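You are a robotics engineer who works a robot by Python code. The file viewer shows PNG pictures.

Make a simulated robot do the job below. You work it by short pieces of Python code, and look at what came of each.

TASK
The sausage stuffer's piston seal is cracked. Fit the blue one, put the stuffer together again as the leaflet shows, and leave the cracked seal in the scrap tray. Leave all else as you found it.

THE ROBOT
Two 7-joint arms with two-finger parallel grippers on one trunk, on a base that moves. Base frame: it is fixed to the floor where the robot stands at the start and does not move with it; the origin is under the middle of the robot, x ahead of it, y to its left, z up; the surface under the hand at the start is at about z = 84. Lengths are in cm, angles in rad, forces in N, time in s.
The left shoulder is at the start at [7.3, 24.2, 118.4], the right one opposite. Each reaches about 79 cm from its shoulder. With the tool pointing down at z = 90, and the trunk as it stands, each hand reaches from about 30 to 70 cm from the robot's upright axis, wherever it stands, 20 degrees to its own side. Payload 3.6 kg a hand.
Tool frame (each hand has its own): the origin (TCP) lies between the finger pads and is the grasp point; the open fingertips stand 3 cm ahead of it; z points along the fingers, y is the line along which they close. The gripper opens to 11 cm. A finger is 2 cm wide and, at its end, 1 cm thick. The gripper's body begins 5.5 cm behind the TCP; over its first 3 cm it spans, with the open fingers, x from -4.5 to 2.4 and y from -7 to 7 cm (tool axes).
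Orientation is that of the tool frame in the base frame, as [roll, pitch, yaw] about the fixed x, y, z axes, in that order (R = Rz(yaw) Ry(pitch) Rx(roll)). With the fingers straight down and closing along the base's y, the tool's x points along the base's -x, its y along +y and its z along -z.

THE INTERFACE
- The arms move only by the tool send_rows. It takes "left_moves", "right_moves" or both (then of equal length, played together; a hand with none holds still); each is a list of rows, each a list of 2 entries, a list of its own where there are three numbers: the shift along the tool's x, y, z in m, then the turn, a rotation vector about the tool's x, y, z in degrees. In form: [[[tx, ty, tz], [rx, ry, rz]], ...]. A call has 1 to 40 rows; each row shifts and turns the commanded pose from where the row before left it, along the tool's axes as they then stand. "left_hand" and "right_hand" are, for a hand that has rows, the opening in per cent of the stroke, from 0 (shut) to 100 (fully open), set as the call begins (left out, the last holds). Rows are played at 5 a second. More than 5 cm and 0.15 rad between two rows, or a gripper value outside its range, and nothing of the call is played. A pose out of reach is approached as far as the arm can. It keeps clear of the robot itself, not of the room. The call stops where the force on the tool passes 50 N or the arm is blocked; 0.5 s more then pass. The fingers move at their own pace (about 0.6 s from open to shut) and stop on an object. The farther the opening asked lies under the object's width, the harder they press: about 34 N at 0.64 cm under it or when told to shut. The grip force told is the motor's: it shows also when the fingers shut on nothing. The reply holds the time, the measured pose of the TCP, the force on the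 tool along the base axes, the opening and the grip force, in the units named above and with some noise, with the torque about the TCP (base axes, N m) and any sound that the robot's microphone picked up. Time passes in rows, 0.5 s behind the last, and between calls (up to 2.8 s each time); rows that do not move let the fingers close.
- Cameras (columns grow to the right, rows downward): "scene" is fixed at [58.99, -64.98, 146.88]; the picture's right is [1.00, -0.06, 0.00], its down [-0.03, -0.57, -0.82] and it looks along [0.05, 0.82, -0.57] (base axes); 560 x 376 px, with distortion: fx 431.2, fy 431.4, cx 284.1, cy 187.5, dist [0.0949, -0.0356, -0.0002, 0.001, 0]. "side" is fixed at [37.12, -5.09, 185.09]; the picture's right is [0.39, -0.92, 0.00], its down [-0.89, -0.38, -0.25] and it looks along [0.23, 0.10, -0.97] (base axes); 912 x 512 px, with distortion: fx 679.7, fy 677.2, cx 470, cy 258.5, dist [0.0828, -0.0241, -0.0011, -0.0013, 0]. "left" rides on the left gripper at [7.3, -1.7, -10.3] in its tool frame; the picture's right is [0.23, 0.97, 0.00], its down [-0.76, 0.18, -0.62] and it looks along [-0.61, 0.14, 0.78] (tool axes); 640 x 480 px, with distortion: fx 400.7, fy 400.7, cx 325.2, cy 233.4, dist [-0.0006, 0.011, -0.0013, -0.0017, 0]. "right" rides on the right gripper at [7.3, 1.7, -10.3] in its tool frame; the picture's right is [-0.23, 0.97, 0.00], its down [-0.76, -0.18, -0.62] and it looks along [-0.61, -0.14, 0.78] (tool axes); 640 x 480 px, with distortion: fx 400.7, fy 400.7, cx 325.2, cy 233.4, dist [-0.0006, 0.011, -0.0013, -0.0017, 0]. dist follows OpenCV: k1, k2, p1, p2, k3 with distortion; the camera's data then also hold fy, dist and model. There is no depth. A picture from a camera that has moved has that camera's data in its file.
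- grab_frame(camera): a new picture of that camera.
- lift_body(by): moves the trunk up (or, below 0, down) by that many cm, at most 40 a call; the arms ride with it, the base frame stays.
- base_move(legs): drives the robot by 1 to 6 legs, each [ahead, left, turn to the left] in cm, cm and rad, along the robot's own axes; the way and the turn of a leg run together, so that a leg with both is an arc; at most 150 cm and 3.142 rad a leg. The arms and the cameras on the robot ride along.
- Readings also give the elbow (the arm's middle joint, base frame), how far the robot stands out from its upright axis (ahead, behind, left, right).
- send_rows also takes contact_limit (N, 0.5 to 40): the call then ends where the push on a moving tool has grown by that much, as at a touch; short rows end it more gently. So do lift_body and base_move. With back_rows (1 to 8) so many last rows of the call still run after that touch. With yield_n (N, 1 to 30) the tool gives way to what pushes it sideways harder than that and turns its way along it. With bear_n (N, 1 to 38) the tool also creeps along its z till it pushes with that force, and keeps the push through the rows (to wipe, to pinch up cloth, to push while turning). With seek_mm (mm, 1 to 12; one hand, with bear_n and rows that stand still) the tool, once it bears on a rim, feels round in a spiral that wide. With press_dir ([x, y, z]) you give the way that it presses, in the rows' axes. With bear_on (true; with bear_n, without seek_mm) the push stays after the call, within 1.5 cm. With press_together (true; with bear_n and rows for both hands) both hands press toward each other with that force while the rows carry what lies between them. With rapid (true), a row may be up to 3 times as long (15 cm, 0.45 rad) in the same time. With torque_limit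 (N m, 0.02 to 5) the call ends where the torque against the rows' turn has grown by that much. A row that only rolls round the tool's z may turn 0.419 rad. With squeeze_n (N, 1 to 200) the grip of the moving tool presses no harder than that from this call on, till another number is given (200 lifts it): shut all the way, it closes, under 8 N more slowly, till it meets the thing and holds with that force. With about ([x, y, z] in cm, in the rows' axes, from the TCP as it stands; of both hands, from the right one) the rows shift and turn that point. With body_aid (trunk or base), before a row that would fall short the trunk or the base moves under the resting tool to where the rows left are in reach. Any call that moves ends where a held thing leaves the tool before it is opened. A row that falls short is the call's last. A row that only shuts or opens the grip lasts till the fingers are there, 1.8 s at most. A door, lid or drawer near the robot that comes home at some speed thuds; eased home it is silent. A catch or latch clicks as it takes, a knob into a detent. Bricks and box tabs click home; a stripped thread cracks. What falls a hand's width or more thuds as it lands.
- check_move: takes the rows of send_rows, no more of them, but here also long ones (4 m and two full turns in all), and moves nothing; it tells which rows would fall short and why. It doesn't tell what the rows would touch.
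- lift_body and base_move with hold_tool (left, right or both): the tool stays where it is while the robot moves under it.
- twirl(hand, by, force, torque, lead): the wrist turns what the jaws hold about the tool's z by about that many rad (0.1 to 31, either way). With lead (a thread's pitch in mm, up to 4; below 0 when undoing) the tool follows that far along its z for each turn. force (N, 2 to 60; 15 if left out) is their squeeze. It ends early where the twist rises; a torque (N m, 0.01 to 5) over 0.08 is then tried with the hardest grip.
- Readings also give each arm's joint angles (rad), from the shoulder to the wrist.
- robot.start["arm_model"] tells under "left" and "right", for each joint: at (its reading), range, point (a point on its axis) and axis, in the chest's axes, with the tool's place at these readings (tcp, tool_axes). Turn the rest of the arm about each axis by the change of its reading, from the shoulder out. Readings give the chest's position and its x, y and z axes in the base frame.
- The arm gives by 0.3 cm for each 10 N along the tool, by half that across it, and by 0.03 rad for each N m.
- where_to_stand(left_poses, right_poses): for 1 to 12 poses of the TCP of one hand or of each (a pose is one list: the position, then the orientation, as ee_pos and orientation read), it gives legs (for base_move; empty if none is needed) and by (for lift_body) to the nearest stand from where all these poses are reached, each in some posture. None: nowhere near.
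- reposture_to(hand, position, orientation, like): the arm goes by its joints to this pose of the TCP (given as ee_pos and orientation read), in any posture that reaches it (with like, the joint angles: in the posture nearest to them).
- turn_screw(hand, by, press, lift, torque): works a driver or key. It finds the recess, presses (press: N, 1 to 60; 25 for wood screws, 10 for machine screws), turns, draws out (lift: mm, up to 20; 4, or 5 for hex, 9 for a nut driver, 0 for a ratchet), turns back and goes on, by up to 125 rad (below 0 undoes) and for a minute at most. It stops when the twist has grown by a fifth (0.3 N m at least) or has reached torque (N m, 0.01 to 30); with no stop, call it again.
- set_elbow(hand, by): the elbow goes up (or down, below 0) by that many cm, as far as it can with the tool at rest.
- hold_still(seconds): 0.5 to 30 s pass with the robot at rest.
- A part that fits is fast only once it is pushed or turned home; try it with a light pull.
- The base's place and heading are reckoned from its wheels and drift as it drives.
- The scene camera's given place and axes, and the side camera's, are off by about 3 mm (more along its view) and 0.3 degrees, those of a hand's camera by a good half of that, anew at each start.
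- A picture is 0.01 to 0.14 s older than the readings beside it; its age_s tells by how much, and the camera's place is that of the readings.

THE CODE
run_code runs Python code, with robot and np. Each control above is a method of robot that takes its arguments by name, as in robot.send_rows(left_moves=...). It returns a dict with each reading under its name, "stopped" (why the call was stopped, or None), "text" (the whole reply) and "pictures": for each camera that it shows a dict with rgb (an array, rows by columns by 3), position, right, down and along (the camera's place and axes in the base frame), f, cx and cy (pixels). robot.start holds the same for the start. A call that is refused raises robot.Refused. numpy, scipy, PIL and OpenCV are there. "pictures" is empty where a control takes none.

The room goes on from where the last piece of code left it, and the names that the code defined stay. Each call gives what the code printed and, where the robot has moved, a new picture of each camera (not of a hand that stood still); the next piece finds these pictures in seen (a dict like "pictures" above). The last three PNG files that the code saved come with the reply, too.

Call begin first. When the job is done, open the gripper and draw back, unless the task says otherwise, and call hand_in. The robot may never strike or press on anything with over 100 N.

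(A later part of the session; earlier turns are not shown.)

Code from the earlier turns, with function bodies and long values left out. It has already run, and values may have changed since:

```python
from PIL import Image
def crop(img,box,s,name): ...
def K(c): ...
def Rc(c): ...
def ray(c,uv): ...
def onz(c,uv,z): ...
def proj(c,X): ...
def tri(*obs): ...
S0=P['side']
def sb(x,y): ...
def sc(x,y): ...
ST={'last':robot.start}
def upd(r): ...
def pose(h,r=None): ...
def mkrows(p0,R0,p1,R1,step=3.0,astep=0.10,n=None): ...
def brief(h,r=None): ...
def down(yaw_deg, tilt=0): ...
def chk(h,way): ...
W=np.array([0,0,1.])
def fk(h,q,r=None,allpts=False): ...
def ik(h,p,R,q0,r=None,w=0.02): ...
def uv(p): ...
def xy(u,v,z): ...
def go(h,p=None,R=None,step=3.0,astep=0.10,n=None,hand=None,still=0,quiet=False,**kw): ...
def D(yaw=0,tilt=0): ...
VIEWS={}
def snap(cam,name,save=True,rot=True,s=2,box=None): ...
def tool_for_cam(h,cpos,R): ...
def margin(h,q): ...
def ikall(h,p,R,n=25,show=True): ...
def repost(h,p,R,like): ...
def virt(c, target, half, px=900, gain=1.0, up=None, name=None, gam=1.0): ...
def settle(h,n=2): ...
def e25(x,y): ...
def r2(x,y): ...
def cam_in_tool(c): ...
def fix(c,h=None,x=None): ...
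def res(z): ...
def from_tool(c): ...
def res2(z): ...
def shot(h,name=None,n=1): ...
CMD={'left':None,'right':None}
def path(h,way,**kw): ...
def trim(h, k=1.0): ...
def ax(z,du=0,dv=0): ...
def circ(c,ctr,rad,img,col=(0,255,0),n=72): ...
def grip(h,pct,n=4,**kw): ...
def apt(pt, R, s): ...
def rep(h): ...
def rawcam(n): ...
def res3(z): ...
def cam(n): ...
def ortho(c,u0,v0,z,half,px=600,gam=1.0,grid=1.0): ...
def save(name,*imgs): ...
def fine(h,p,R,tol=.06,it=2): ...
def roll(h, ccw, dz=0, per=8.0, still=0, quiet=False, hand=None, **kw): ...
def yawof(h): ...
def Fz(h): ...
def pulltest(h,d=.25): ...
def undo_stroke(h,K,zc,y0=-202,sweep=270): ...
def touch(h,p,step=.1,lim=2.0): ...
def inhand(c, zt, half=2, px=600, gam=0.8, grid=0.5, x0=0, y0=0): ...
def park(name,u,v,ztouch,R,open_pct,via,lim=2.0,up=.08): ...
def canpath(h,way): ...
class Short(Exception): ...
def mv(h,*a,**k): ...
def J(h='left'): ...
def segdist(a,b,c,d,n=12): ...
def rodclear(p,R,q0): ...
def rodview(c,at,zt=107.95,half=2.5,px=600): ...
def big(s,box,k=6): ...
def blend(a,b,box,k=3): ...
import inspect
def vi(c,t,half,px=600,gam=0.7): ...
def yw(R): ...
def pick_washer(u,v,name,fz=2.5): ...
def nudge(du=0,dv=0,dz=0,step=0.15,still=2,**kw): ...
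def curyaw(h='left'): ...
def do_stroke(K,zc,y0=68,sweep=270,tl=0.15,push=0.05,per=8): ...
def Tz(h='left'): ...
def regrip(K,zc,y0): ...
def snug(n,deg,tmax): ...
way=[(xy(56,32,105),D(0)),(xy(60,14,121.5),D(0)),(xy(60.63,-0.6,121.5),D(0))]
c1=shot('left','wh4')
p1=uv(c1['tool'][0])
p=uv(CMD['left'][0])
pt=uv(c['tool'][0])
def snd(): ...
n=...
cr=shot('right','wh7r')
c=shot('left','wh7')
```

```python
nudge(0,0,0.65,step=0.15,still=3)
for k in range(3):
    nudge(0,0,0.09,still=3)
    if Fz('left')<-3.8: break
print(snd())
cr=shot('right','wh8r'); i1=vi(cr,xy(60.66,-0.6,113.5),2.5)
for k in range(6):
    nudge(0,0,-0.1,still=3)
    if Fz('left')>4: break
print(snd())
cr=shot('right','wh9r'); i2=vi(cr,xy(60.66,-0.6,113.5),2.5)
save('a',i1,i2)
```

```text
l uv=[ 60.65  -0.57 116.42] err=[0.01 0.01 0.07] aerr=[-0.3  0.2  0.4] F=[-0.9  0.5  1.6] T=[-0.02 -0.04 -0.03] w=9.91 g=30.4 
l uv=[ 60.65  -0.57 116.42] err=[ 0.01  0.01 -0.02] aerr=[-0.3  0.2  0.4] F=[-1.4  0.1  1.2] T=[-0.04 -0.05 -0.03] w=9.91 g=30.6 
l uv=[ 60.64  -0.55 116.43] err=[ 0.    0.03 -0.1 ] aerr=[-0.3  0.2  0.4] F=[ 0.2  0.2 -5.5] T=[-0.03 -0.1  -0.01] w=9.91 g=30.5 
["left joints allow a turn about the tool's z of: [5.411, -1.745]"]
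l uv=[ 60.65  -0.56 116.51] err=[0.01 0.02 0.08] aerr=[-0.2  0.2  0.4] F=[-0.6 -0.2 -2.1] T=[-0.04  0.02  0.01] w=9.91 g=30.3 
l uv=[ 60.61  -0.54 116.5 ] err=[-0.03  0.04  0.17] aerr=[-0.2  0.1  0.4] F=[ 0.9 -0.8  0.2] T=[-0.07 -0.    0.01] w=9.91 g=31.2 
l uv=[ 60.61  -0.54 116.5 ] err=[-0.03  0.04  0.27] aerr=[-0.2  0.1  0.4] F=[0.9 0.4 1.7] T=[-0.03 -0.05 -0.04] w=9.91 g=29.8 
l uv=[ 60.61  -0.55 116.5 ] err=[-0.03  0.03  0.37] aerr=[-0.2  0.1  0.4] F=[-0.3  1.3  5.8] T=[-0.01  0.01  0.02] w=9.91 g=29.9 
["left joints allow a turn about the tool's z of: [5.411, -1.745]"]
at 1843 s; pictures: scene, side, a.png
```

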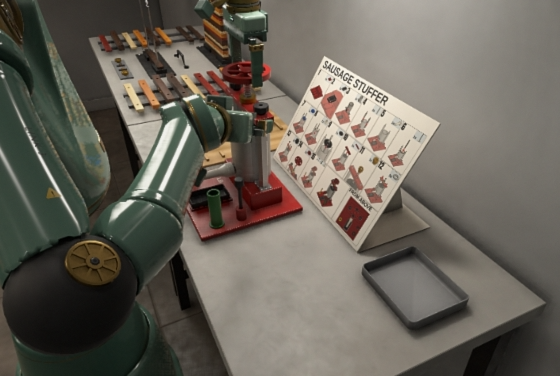

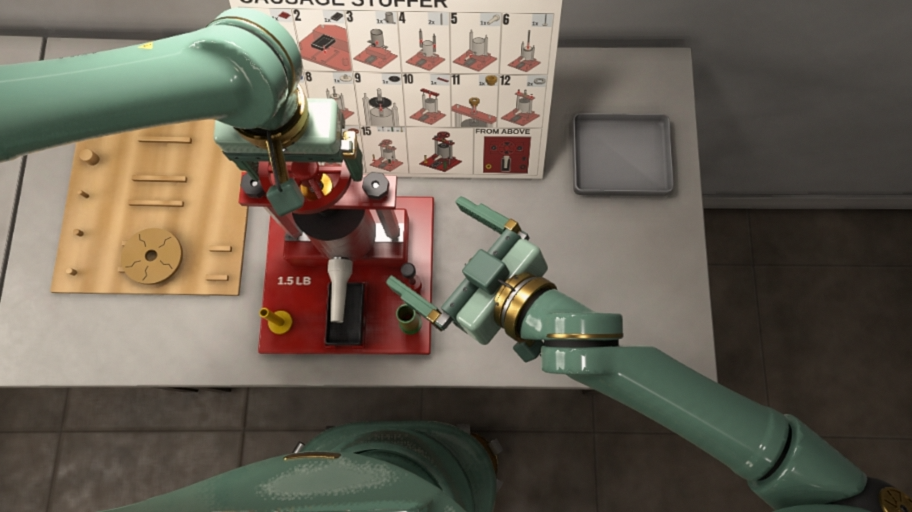

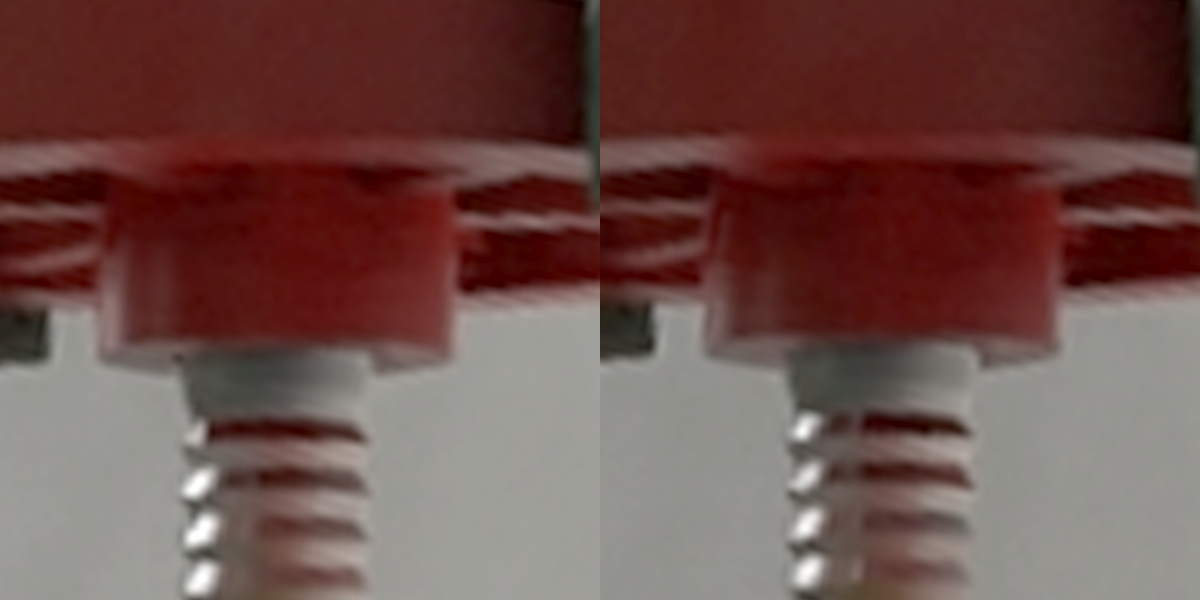

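```python
nudge(0,0,0.27,still=2)
grip('left',100,4)
nudge(0,0,6,step=0.6)
print(snd())
way=[(xy(59,16,122),D(0)),(xy(57.6,28.4,104),D(0))]
print(canpath('left',way))
path('left',way)
cr=shot('right','fin1r')
s=robot.grab_frame(camera='side')
sp=s['pictures']['side'] if 'pictures' in s else s
print(type(S0), S0.keys() if isinstance(S0,dict) else None)
box=(225,120,450,365)
save('a',big(S0,box,4),big(sp,box,4))
```

```text
l uv=[ 60.61  -0.53 116.51] err=[-0.03  0.05  0.11] aerr=[-0.2  0.1  0.4] F=[-0.1 -0.9 -2. ] T=[-0.09 -0.04  0.  ] w=9.91 g=30.9 
l uv=[ 60.56  -0.56 116.59] err=[-0.08  0.02  0.19] aerr=[-0.2  0.1  0.4] F=[ 0.1  0.4 -0.6] T=[-0.    0.02 -0.02] w=11.01 g=0.0 
l uv=[ 60.68  -0.46 122.35] err=[ 0.04  0.12 -0.05] aerr=[-0.2  0.1  0.4] F=[0.  0.  0.5] T=[-0.01  0.02  0.01] w=11.01 g=0.1 
["left joints allow a turn about the tool's z of: [5.411, -1.745]"]
True
l uv=[ 57.47  28.53 103.98] err=[-0.13  0.13 -0.02] aerr=[-0.2  0.1  0.4] F=[-0.3 -0.1 -0.4] T=[-0.   -0.01  0.01] w=11.01 g=0.0 
<class 'dict'> dict_keys(['position', 'right', 'down', 'along', 'f', 'cx', 'cy', 'fy', 'dist', 'model', 'age_s', 'rgb'])
at 1852 s; pictures: scene, left, side, a.png
```

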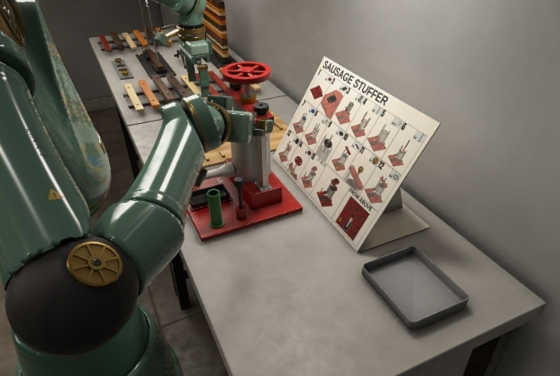

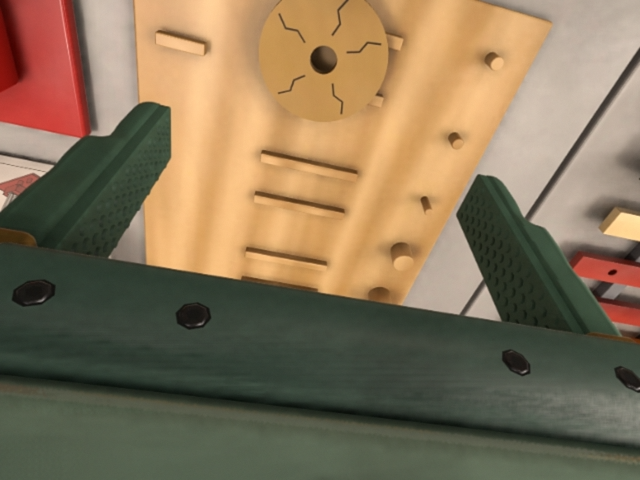

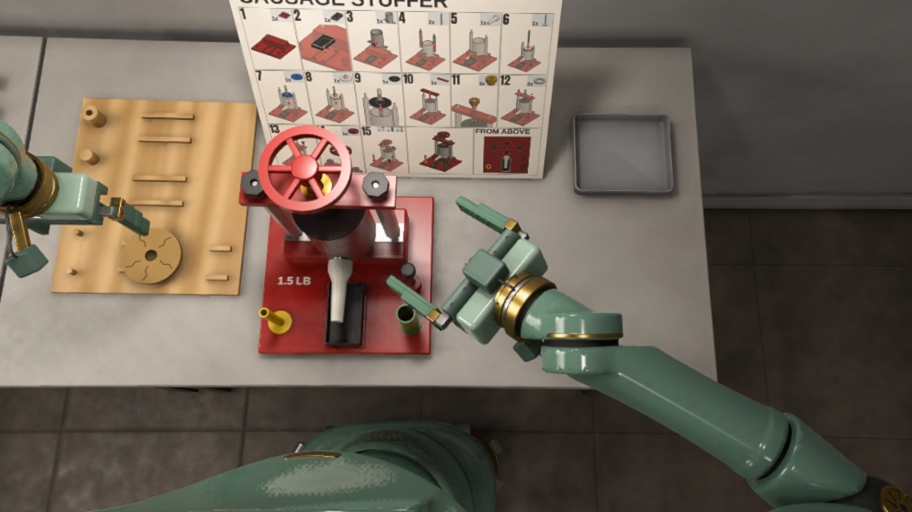

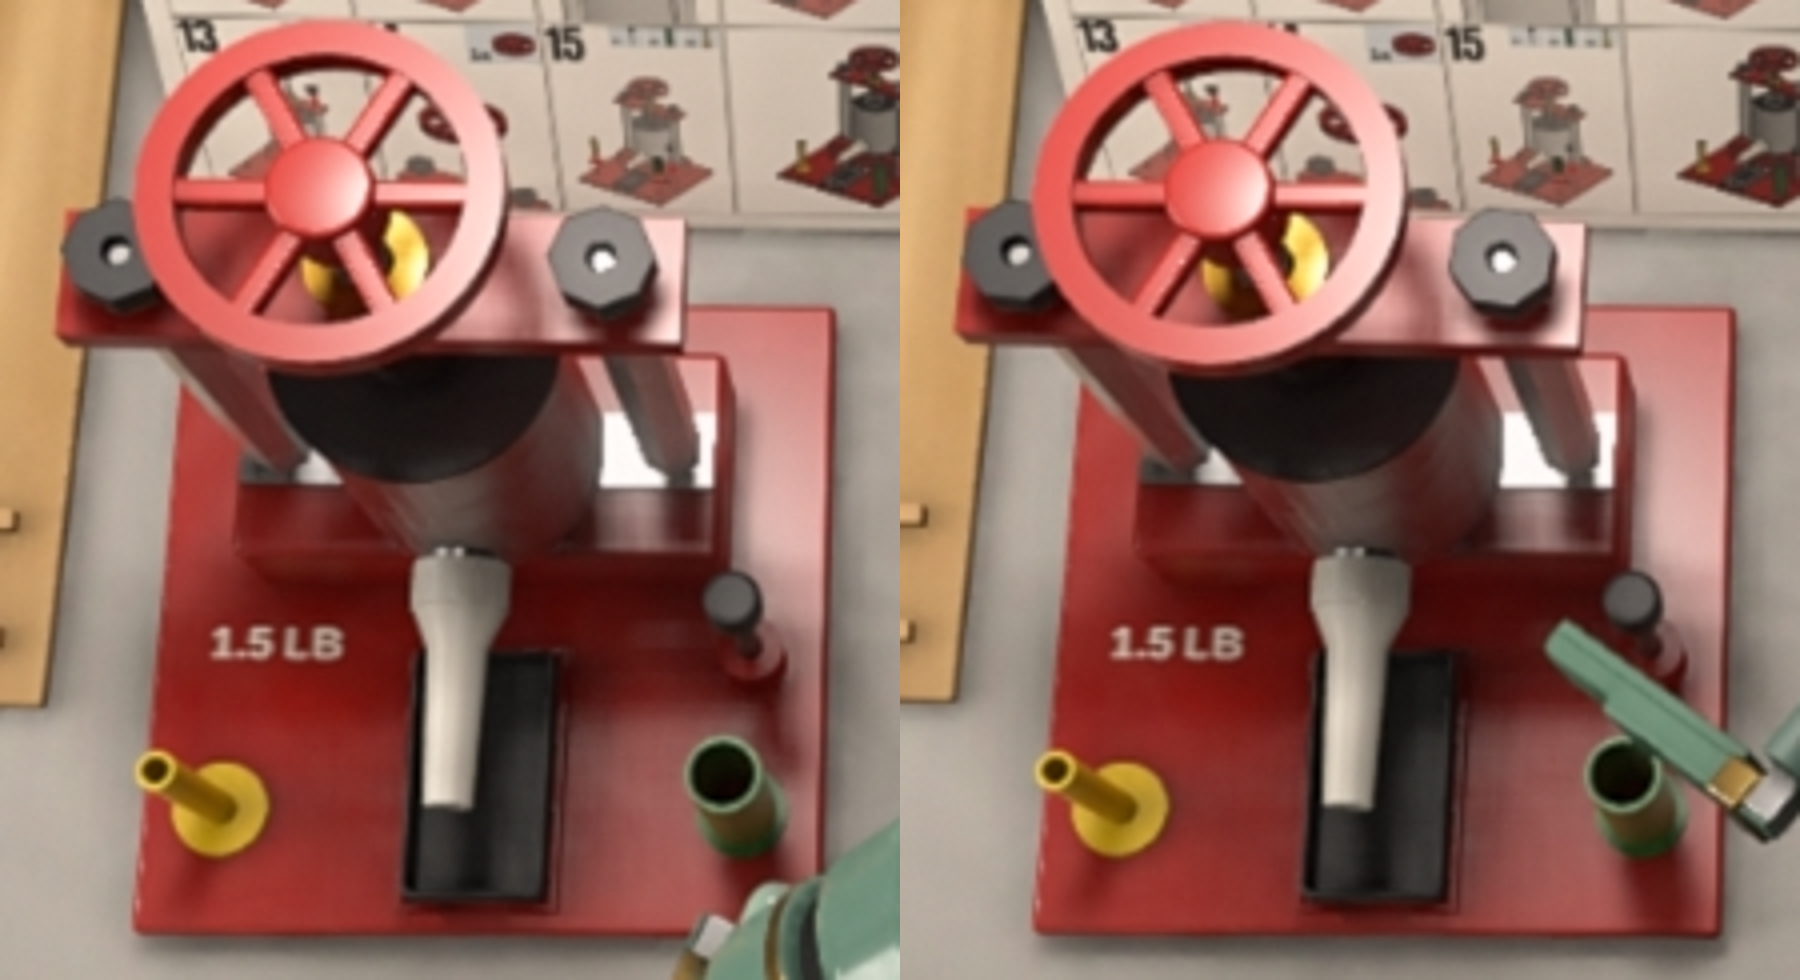

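```python
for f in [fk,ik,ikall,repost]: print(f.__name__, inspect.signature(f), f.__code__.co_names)
c=VIEWS['wa3']; c=VIEWS['wb5']
im=np.array(Image.fromarray(c['rgb'][80:230,30:290]).rotate(180).resize((1040,600),Image.BICUBIC))
save('a',im)
print(J('left'),J('right'))
print(canpath('right',[(xy(52,-30,113),D(40,45)),(xy(54,-44,108),D(0))]))
save('b',ortho(sp,72,-40,84,18,900,0.8,2))
```

```text
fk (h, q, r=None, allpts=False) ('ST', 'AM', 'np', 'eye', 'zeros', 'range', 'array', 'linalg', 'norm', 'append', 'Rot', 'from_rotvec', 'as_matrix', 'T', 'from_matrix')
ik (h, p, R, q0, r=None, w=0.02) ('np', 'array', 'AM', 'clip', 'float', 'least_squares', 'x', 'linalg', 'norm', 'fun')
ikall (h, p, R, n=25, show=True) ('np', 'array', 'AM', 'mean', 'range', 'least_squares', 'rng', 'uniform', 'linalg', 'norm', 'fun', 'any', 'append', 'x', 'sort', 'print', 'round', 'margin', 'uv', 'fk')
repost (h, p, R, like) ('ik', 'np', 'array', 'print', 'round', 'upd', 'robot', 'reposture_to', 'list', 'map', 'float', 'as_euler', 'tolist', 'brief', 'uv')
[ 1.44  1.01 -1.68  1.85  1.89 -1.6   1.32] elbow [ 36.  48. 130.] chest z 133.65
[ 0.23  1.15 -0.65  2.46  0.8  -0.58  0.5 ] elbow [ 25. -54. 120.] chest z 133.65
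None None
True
at 1852 s; pictures: scene, side, a.png, b.png
```

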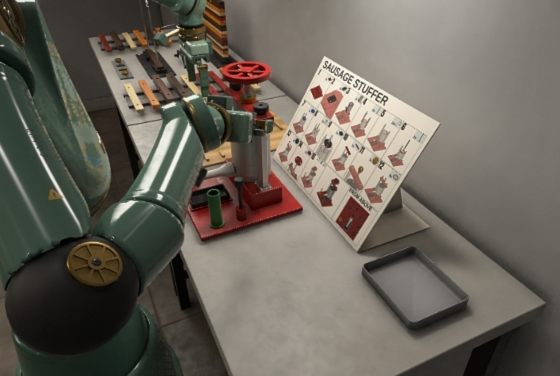

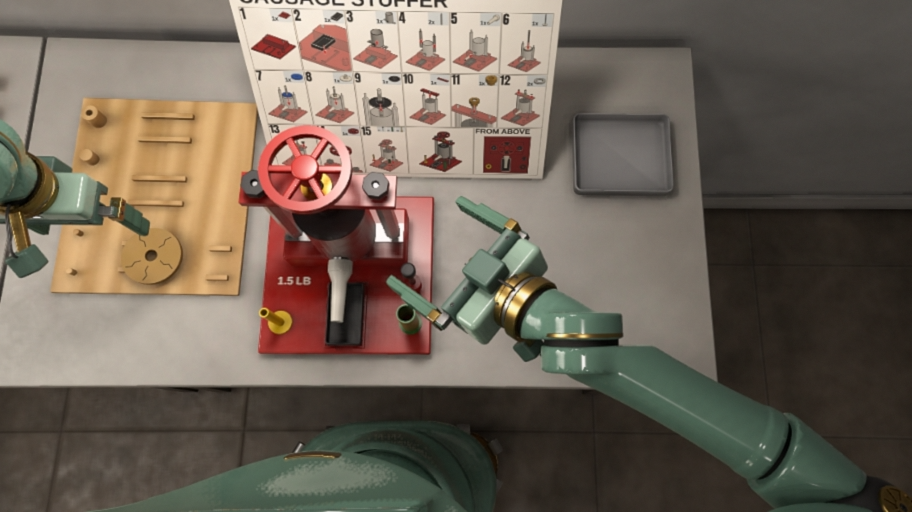

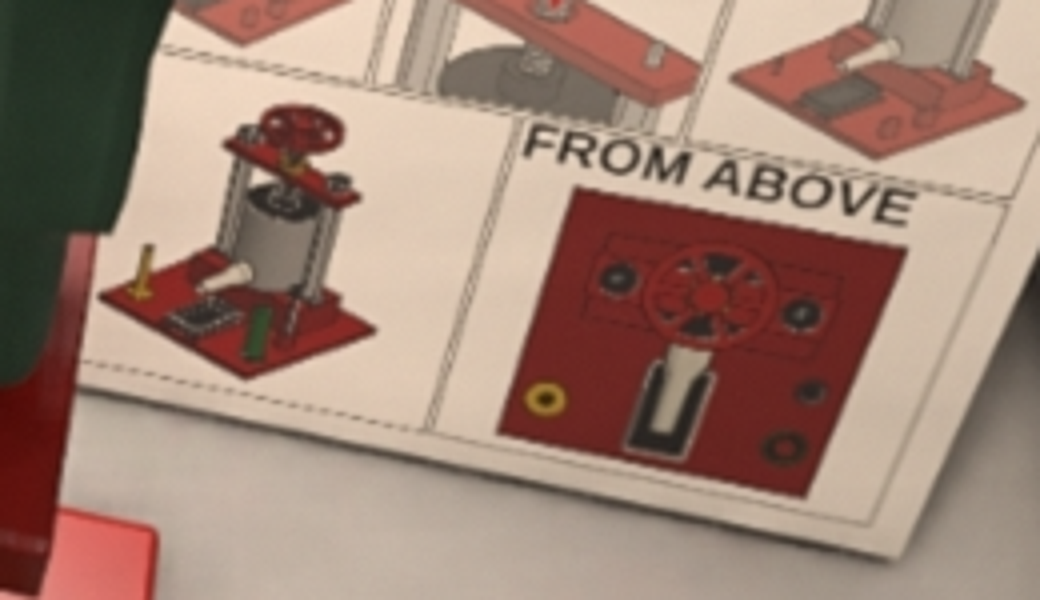

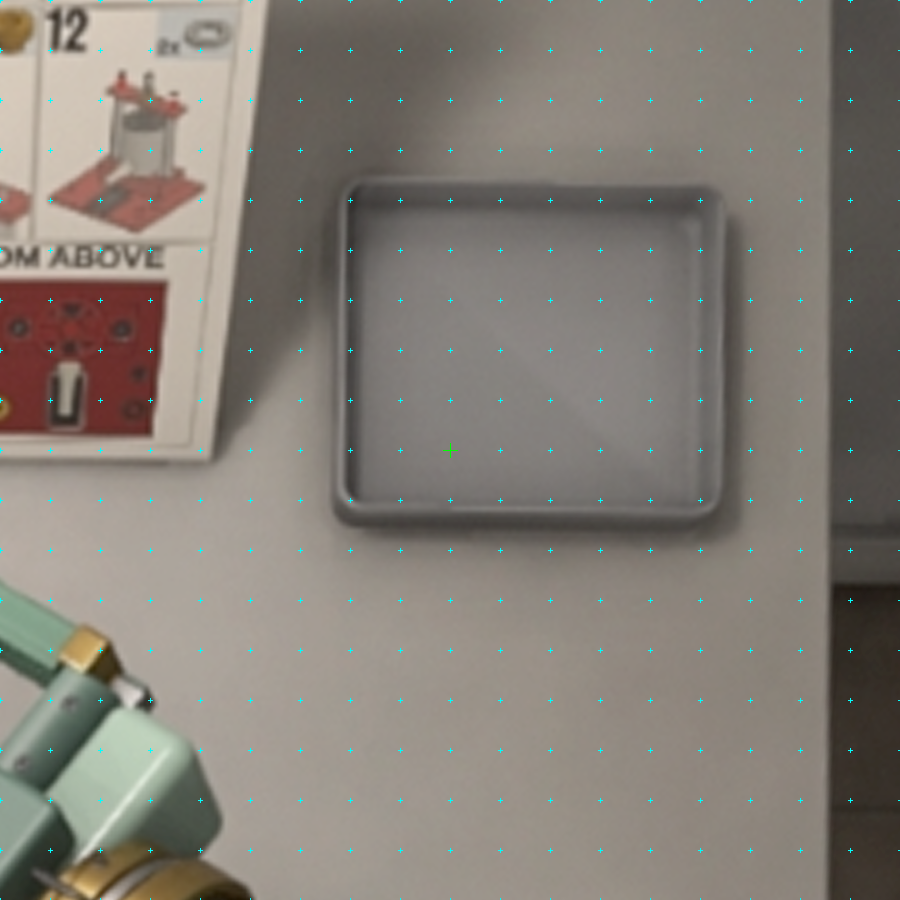

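```python
path('right',[(xy(52,-30,113),D(40,45)),(xy(56,-46,108),D(0))])
print(J('right'))
mv('left',xy(57.6,28.4,93),D(0),step=1.5,hand=92)
fine('left',xy(57.6,28.4,93),D(0))
c=shot('left','old3')
save('a',ortho(c,57.6,28.4,86.4,6,600,0.8,1))
way=[(xy(57.6,28.4,96),D(0)),(xy(50,18,106),D(-10)),(xy(46.5,0,106),D(-30)),(xy(46.5,-22,102),D(-45)),(xy(46.5,-22,87.1),D(-45))]
print(canpath('left',way))
q=np.array(ST['last']['left_joint angles'])
for p,R in way:
    res=ik('left',p,R,q); q=res[0] if isinstance(res,tuple) else res
    o=fk('left',q,allpts=True)
    pts=o[-1] if isinstance(o,tuple) else o
    print(np.round(q,2)); print([tuple(np.round(uv(x),0)) for x in pts])
```

```text
r uv=[ 56.17 -46.06 108.17] err=[ 0.17 -0.06  0.17] aerr=[ 0.  -0.1  0.2] F=[-0.1 -0.4 -0.5] T=[-0.02 -0.02 -0.01] w=11.0 g=0.0 
[ 0.6   1.24 -0.54  1.8   2.   -2.05  1.11] elbow [ 29. -55. 125.] chest z 133.65
None
l uv=[57.56 28.26 92.89] err=[-0.04 -0.14 -0.11] aerr=[-0.2  0.2  0.4] F=[ 0.1 -0.6  0.1] T=[-0.01 -0.03 -0.01] w=10.1 g=0.0 
l uv=[57.62 28.48 93.08] err=[0.02 0.08 0.08] aerr=[ 0.3 -0.  -0.1] F=[ 0.4 -0.4  0.4] T=[ 0.    0.   -0.03] w=10.1 g=0.1 
left hand would fall short: row 4, 5 (row 4: joint 2 at its end (1 is at the shoulder); short by 0.4 cm and 0.0 rad; no clear posture reaches the last pose from here; it does with the base 0.0 cm ahead and -10.0 to the left; it does with the tool turned by [-0.105, -0.244, 0.0] rad about the base axes; with body_aid the robot lo
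False
[ 1.27  0.94 -1.69  1.71  1.7  -1.43  1.22]
[(np.float64(19.0), np.float64(15.0), np.float64(134.0)), (np.float64(19.0), np.float64(22.0), np.float64(134.0)), (np.float64(24.0), np.float64(30.0), np.float64(132.0)), (np.float64(37.0), np.float64(46.0), np.float64(126.0)), (np.float64(45.0), np.float64(42.0), np.float64(122.0)), (np.float64(58.0), np.float64(28.0), np.float64(115.0)), (np.float64(58.0), np.float64(28.0), np.float64(109.0)), (np.float64(58.0), np.float64(28.0), np.float64(96.0))]
[ 1.51  0.87 -1.76  2.18  1.86 -1.67  1.64]
[(np.float64(19.0), np.float64(15.0), np.float64(134.0)), (np.float64(19.0), np.float64(22.0), np.float64(134.0)), (np.float64(24.0), np.float64(29.0), np.float64(133.0)), (np.float64(40.0), np.float64(45.0), np.float64(131.0)), (np.float64(45.0), np.float64(37.0), np.float64(128.0)), (np.float64(50.0), np.float64(18.0), np.float64(125.0)), (np.float64(50.0), np.float64(18.0), np.float64(119.0)), (np.float64(50.0), np.float64(18.0), np.float64(106.0))]
[ 1.51  0.28 -1.76  2.03  1.9  -1.71  1.76]
[(np.float64(19.0), np.float64(15.0), np.float64(134.0)), (np.float64(19.0), np.float64(22.0), np.float64(134.0)), (np.float64(27.0), np.float64(25.0), np.float64(133.0)), (np.float64(49.0), np.float64(28.0), np.float64(130.0)), (np.float64(50.0), np.float64(19.0), np.float64(128.0)), (np.float64(47.0), np.float64(-0.0), np.float64(125.0)), (np.float64(47.0), np.float64(-0.0), np.float64(119.0)), (np.float64(47.0), np.float64(0.0), np.float64(106.0))]
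[ 1.18 -0.39 -1.57  1.22  1.74 -1.89  1.4 ]
[(np.float64(19.0), np.float64(15.0), np.float64(134.0)), (np.float64(19.0), np.float64(22.0), np.float64(134.0)), (np.float64(26.0), np.float64(19.0), np.float64(130.0)), (np.float64(44.0), np.float64(8.0), np.float64(122.0)), (np.float64(47.0), np.float64(-1.0), np.float64(121.0)), (np.float64(46.0), np.float64(-21.0), np.float64(121.0)), (np.float64(46.0), np.float64(-21.0), np.float64(116.0)), (np.float64(46.0), np.float64(-21.0), np.float64(102.0))]
[ 0.81 -0.39 -1.57  0.93  1.24 -1.57  1.05]
[(np.float64(19.0), np.float64(15.0), np.float64(134.0)), (np.float64(19.0), np.float64(22.0), np.float64(134.0)), (np.float64(25.0), np.float64(19.0), np.float64(127.0)), (np.float64(38.0), np.float64(8.0), np.float64(114.0)), (np.float64(42.0), np.float64(-0.0), np.float64(110.0)), (np.float64(46.0), np.float64(-19.0), np.float64(106.0)), (np.float64(46.0), np.float64(-20.0), np.float64(101.0)), (np.float64(46.0), np.float64(-20.0), np.float64(87.0))]
at 1862 s; pictures: scene, right, left, side, a.png
```

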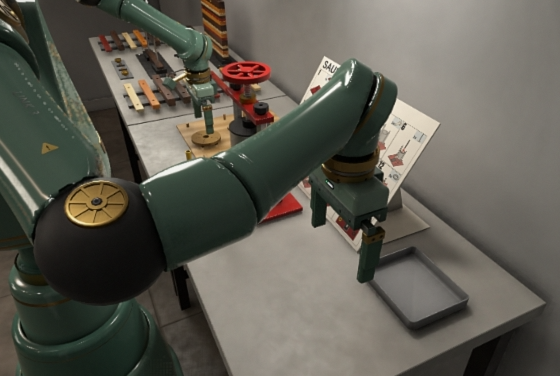

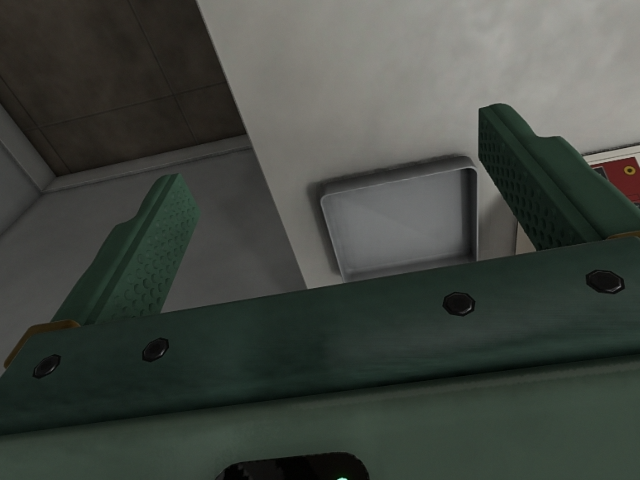

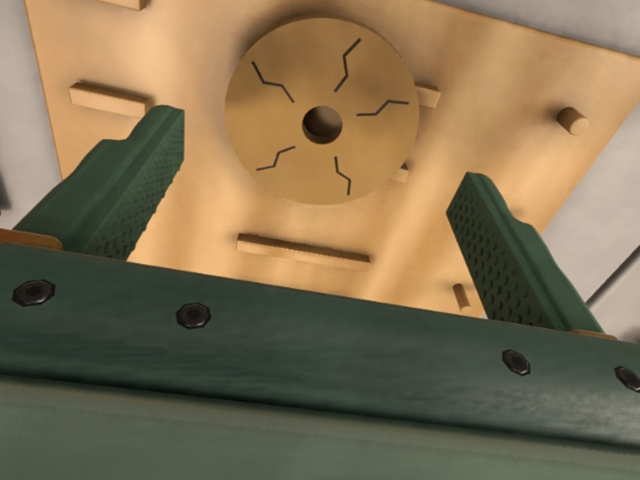

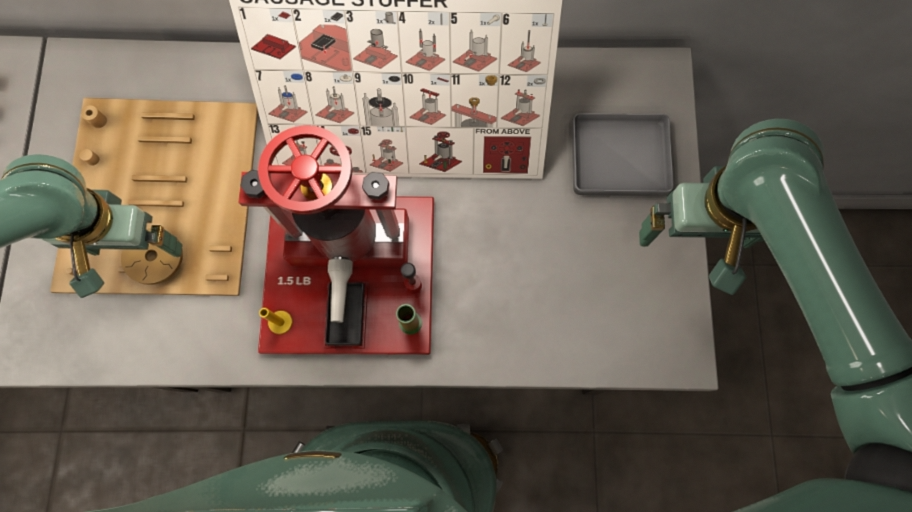

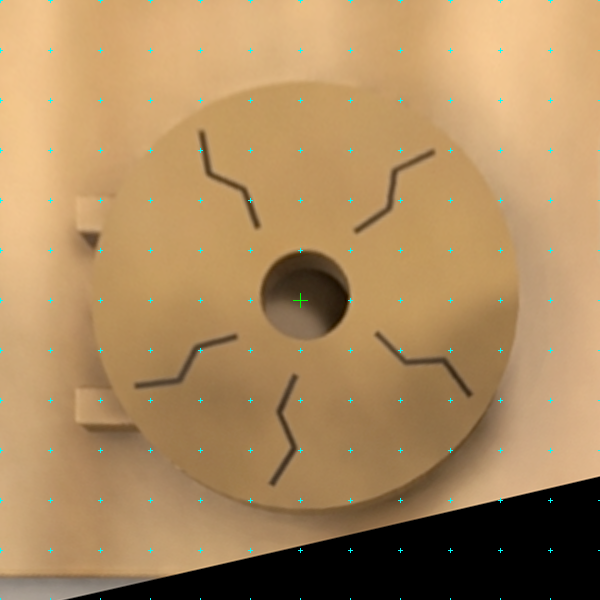

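```python
way=[(xy(48,-50,110),D(-60)),(xy(42,-52,112),D(-125))]
print(canpath('right',way))
path('right',way)
print(J('right'))
cr=shot('right','floor')
save('a',ortho(cr,15,-55,0,70,900,0.6,10))
```

```text
True
r uv=[ 42.07 -51.97 111.98] err=[ 0.07  0.03 -0.02] aerr=[-0.1 -0.3  0.3] F=[-0.1  0.  -0.1] T=[-0.01 -0.03  0.01] w=11.0 g=0.0 
[ 0.36  2.1  -0.82  2.14  2.11 -1.09  2.69] elbow [ 18. -55. 147.] chest z 133.65
None
at 1868 s; pictures: scene, right, side, a.png
```

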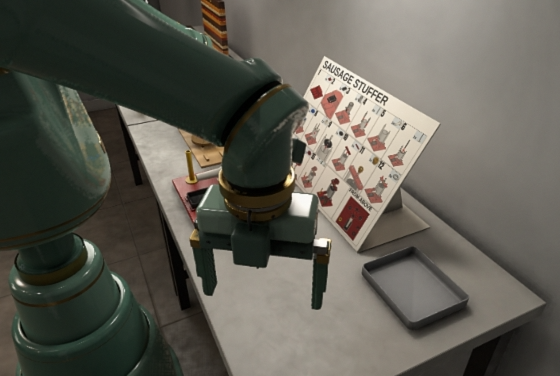

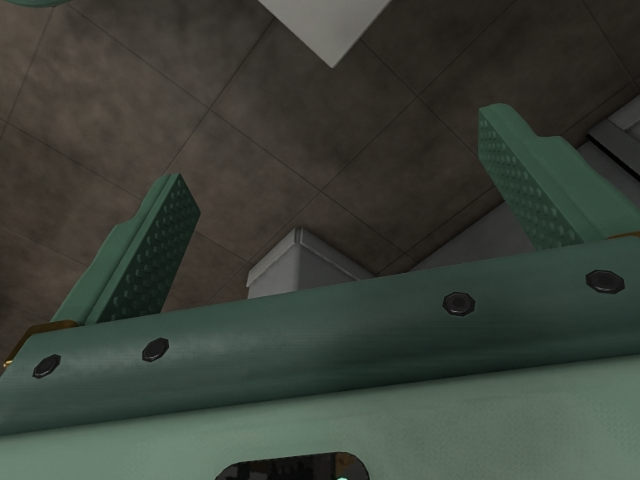

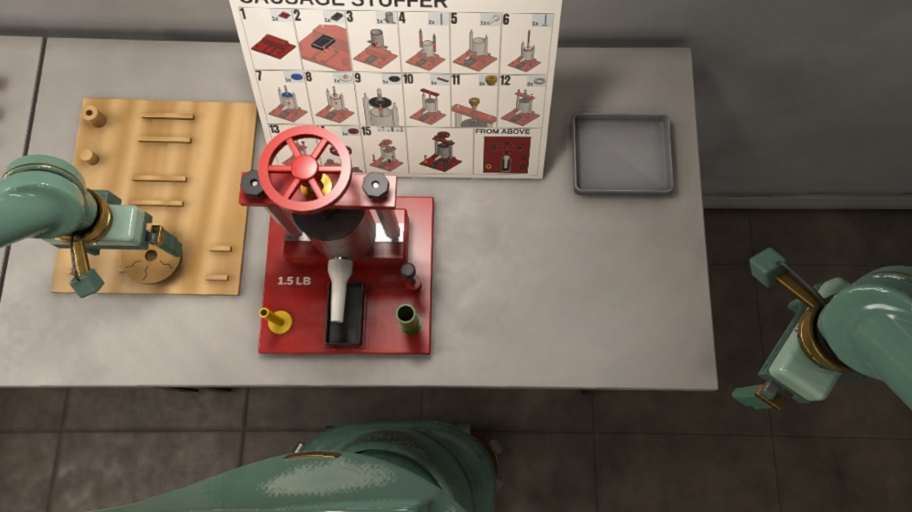

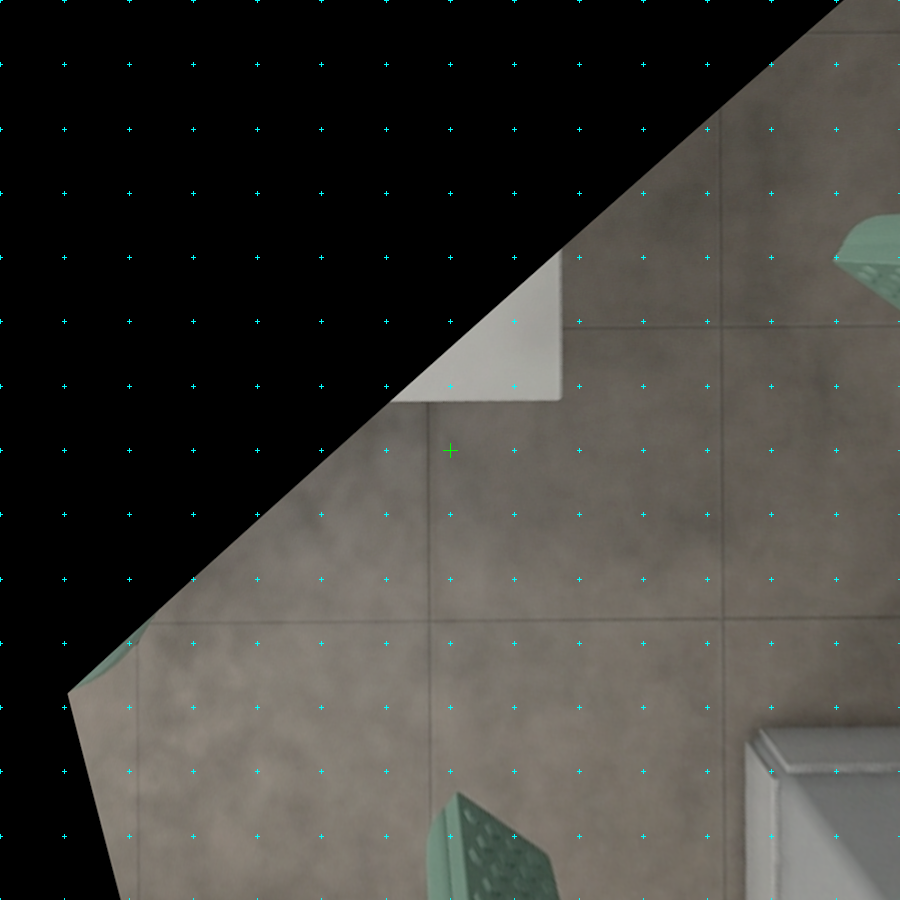

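```python
path('right',[(xy(48,-50,110),D(-60)),(xy(54,-44,108),D(0))])
print(J('right'))
P=xy(57.68,28.3,88.5)
mv('left',P+W*1.5,D(0),step=0.6)
mv('left',P,D(0),step=0.3,contact_limit=3)
grip('left',0,6,squeeze_n=14)
mv('left',P+W*4,D(0),step=0.6)
c=shot('left','old4')
path('left',[(xy(56,29,98),D(0)),(xy(52,28,104),D(-10))],step=1.5)
print(J('left'))
```

```text
r uv=[ 54.01 -44.05 108.05] err=[ 0.01 -0.05  0.05] aerr=[ 0.2 -0.1 -0. ] F=[ 0.7 -0.2 -0.2] T=[0.02 0.   0.02] w=11.0 g=0.1 
[ 0.52  1.29 -0.51  1.93  2.   -2.01  1.18] elbow [ 28. -55. 126.] chest z 133.64
None
l uv=[57.74 28.42 89.95] err=[ 0.06  0.12 -0.05] aerr=[ 0.3  0.1 -0.2] F=[ 0.6  0.4 -0.5] T=[-0.04  0.03  0.02] w=10.1 g=0.1 
l uv=[57.68 28.43 88.56] err=[-0.    0.13  0.06] aerr=[ 0.3  0.1 -0.2] F=[-0.5  1.1  1.3] T=[ 0.01 -0.01  0.02] w=10.1 g=0.0 
l uv=[57.69 28.45 88.6 ] err=[0.01 0.15 0.1 ] aerr=[-0.1 -0.3 -0.1] F=[0.8 0.2 0.3] T=[0.   0.   0.01] w=8.28 g=13.9 
l uv=[57.69 28.44 92.46] err=[ 0.01  0.14 -0.04] aerr=[-0.1 -0.3 -0.1] F=[-0.8  0.8 -0.4] T=[0.   0.01 0.  ] w=8.28 g=13.4 
l uv=[ 52.07  27.96 104.01] err=[ 0.07 -0.04  0.01] aerr=[-0.1 -0.3  0. ] F=[-0.5 -0.5 -0.7] T=[ 0.04  0.04 -0.03] w=8.28 g=12.9 
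[ 1.41  1.13 -1.69  2.08  1.82 -1.61  1.26] elbow [ 33.  49. 130.] chest z 133.64
None
at 1884 s; pictures: scene, right, left, side
```

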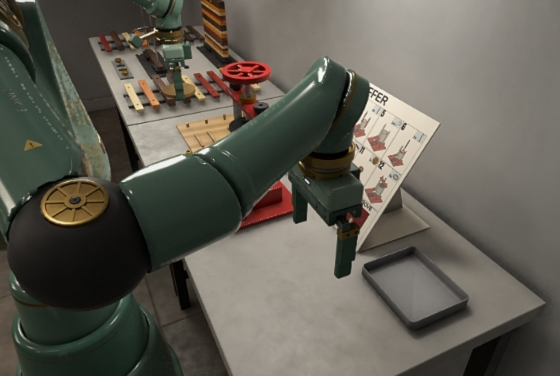

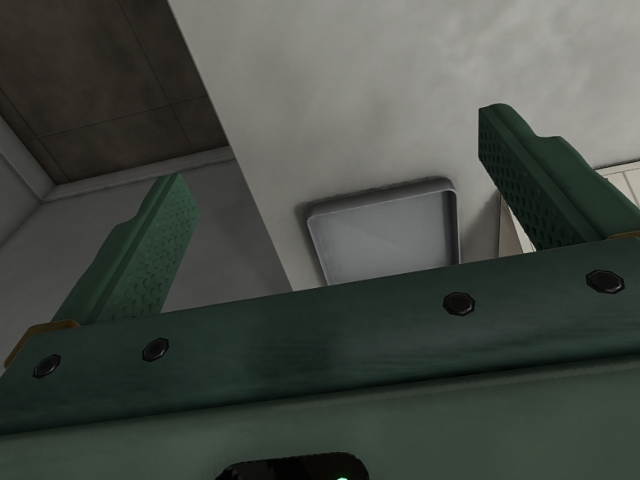

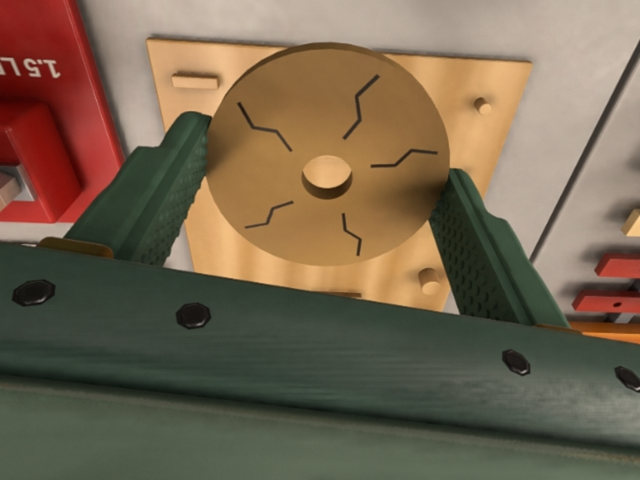

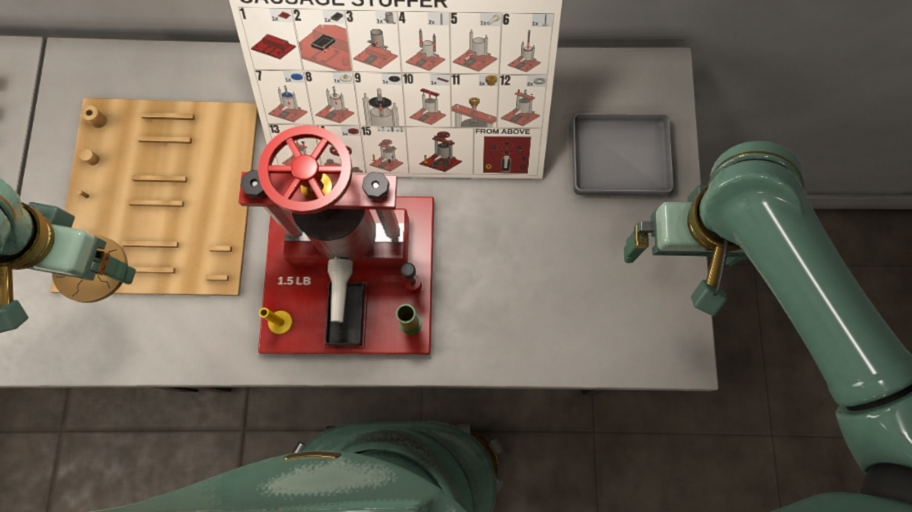

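```python
path('left',[(xy(47.5,28,105),D(-10))],step=1.5)
print(J('left'))
r=robot.base_move(legs=[[-0.5,-14,0]]); upd(r); CMD['left']=None; CMD['right']=None
print(r['stopped'], r['robot x, y, heading'], snd()); rep('left'); rep('right')
way=[(xy(46.5,0,106),D(-25)),(xy(47,-23,103),D(-40)),(xy(47,-23,87.1),D(-40))]
print(canpath('left',way))
q=np.array(ST['last']['left_joint angles'])
for p,R in way:
    res=ik('left',p,R,q); q=res[0] if isinstance(res,tuple) else res
    o=fk('left',q,allpts=True)
    pts=o[-1] if isinstance(o,tuple) else o
    print(np.round(q,2)); print([np.round(uv(x),0).tolist() for x in pts[2:]])
```

```text
l uv=[ 47.44  28.05 104.91] err=[-0.06  0.05 -0.09] aerr=[-0.2 -0.3  0. ] F=[-0.4 -0.6 -0.9] T=[ 0.   -0.02  0.02] w=8.28 g=12.9 
[ 1.41  1.23 -1.7   2.26  1.79 -1.63  1.35] elbow [ 31.  51. 131.] chest z 133.64
None
None [20.37, -8.77, 0.424] []
l uv=[ 47.36  14.72 104.97] F=[-0.4 -0.2 -0.3] T=[-0.03 -0.01  0.02] w=8.28 g=13.3 
r uv=[ 53.93 -57.51 108.12] F=[ 0.5 -0.   0.2] T=[-0.03 -0.04  0.02] w=11.0 g=0.1 
True
[ 1.48  0.74 -1.74  2.27  1.85 -1.73  1.62]
[[25.0, 15.0, 133.0], [42.0, 28.0, 130.0], [46.0, 19.0, 128.0], [47.0, -0.0, 125.0], [47.0, -0.0, 119.0], [47.0, 0.0, 106.0]]
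[ 1.39 -0.03 -1.73  1.69  1.87 -1.75  1.57]
[[27.0, 9.0, 131.0], [49.0, 6.0, 126.0], [50.0, -4.0, 124.0], [47.0, -23.0, 122.0], [47.0, -23.0, 116.0], [47.0, -23.0, 103.0]]
[ 1.08 -0.09 -1.88  1.34  1.5  -1.46  1.3 ]
[[26.0, 8.0, 129.0], [45.0, 4.0, 117.0], [47.0, -5.0, 113.0], [47.0, -23.0, 106.0], [47.0, -23.0, 101.0], [47.0, -23.0, 87.0]]
at 1887 s; pictures: scene, right, left, side
```

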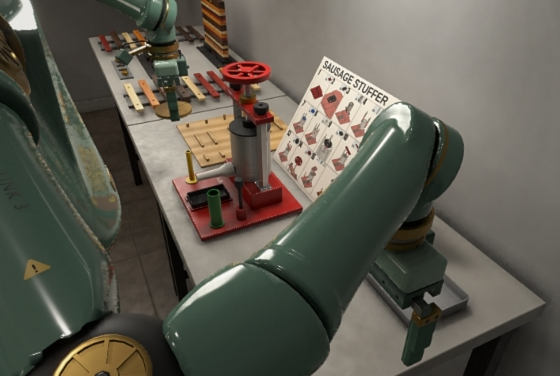

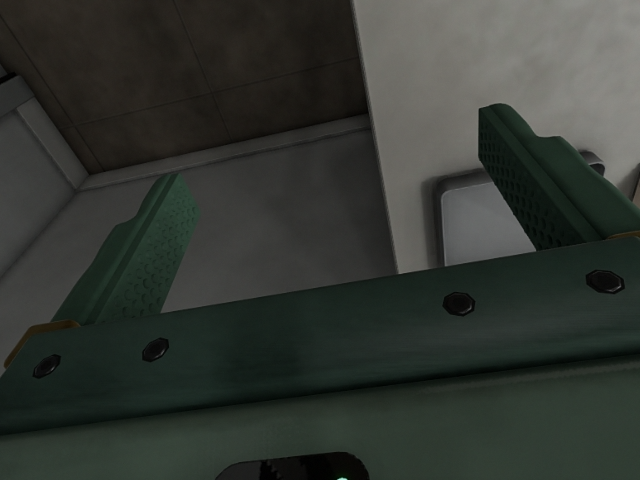

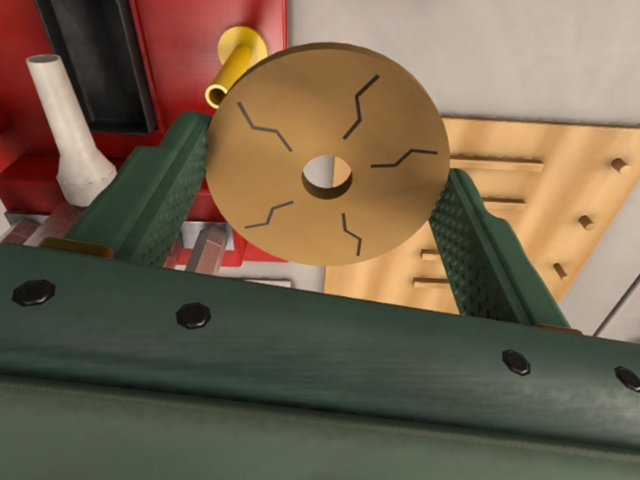

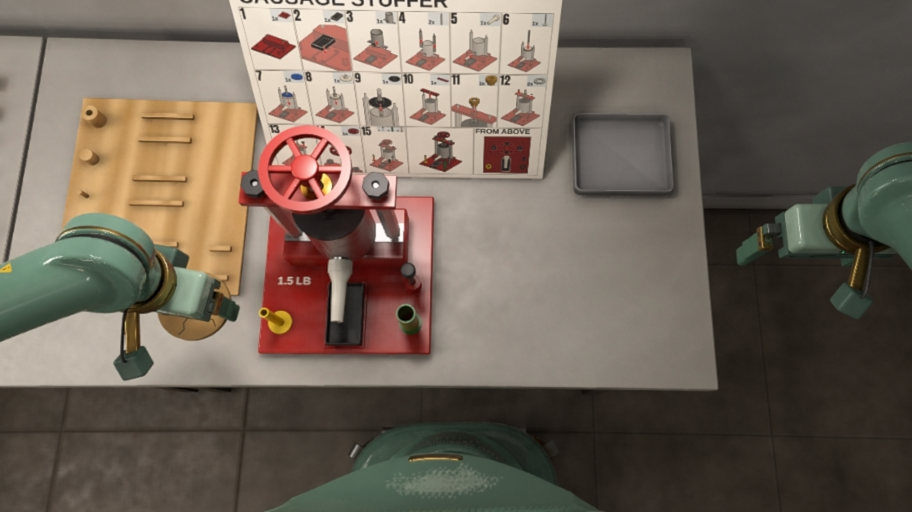

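```python
r=robot.base_move(legs=[[-3.5,-7,0]]); upd(r); CMD['left']=None; CMD['right']=None
print(r['stopped'], r['robot x, y, heading'], snd()); rep('left'); rep('right')
way=[(xy(44.5,-5,106),D(-20)),(xy(46,-25,103),D(-30)),(xy(46,-25,87.1),D(-30))]
print(canpath('left',way))
path('left',way[:2],step=1.5)
print(J('left'))
q=np.array(ST['last']['left_joint angles'])
for p,R in way[1:]:
    res=ik('left',p,R,q); q=res[0] if isinstance(res,tuple) else res
    o=fk('left',q,allpts=True)
    pts=o[-1] if isinstance(o,tuple) else o
    print(np.round(q,2)); print([np.round(uv(x),0).tolist() for x in pts[2:]])
```

```text
None [19.82, -16.46, 0.429] []
l uv=[ 43.99   7.41 105.09] F=[-0.1  0.2 -1.3] T=[0.01 0.01 0.02] w=8.28 g=12.5 
r uv=[ 50.61 -64.7  107.96] F=[-0.6 -0.8  0.8] T=[ 0.03 -0.03  0.  ] w=11.0 g=0.1 
True
l uv=[ 46.01 -24.85 103.11] err=[0.01 0.15 0.11] aerr=[-0.2 -0.1  0.2] F=[-0.4 -0.2  0.4] T=[-0.01 -0.03  0.02] w=8.28 g=12.9 
[ 1.4   0.14 -1.72  1.79  1.85 -1.73  1.66] elbow [ 45.   4. 126.] chest z 133.67
None
[ 1.4   0.14 -1.72  1.78  1.85 -1.73  1.66]
[[24.0, 3.0, 132.0], [45.0, 4.0, 126.0], [48.0, -6.0, 125.0], [46.0, -25.0, 122.0], [46.0, -25.0, 116.0], [46.0, -25.0, 103.0]]
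[ 1.09  0.07 -1.85  1.43  1.48 -1.45  1.4 ]
[[23.0, 2.0, 129.0], [42.0, 1.0, 117.0], [45.0, -7.0, 113.0], [46.0, -25.0, 106.0], [46.0, -25.0, 101.0], [46.0, -25.0, 87.0]]
at 1894 s; pictures: scene, right, left, side
```

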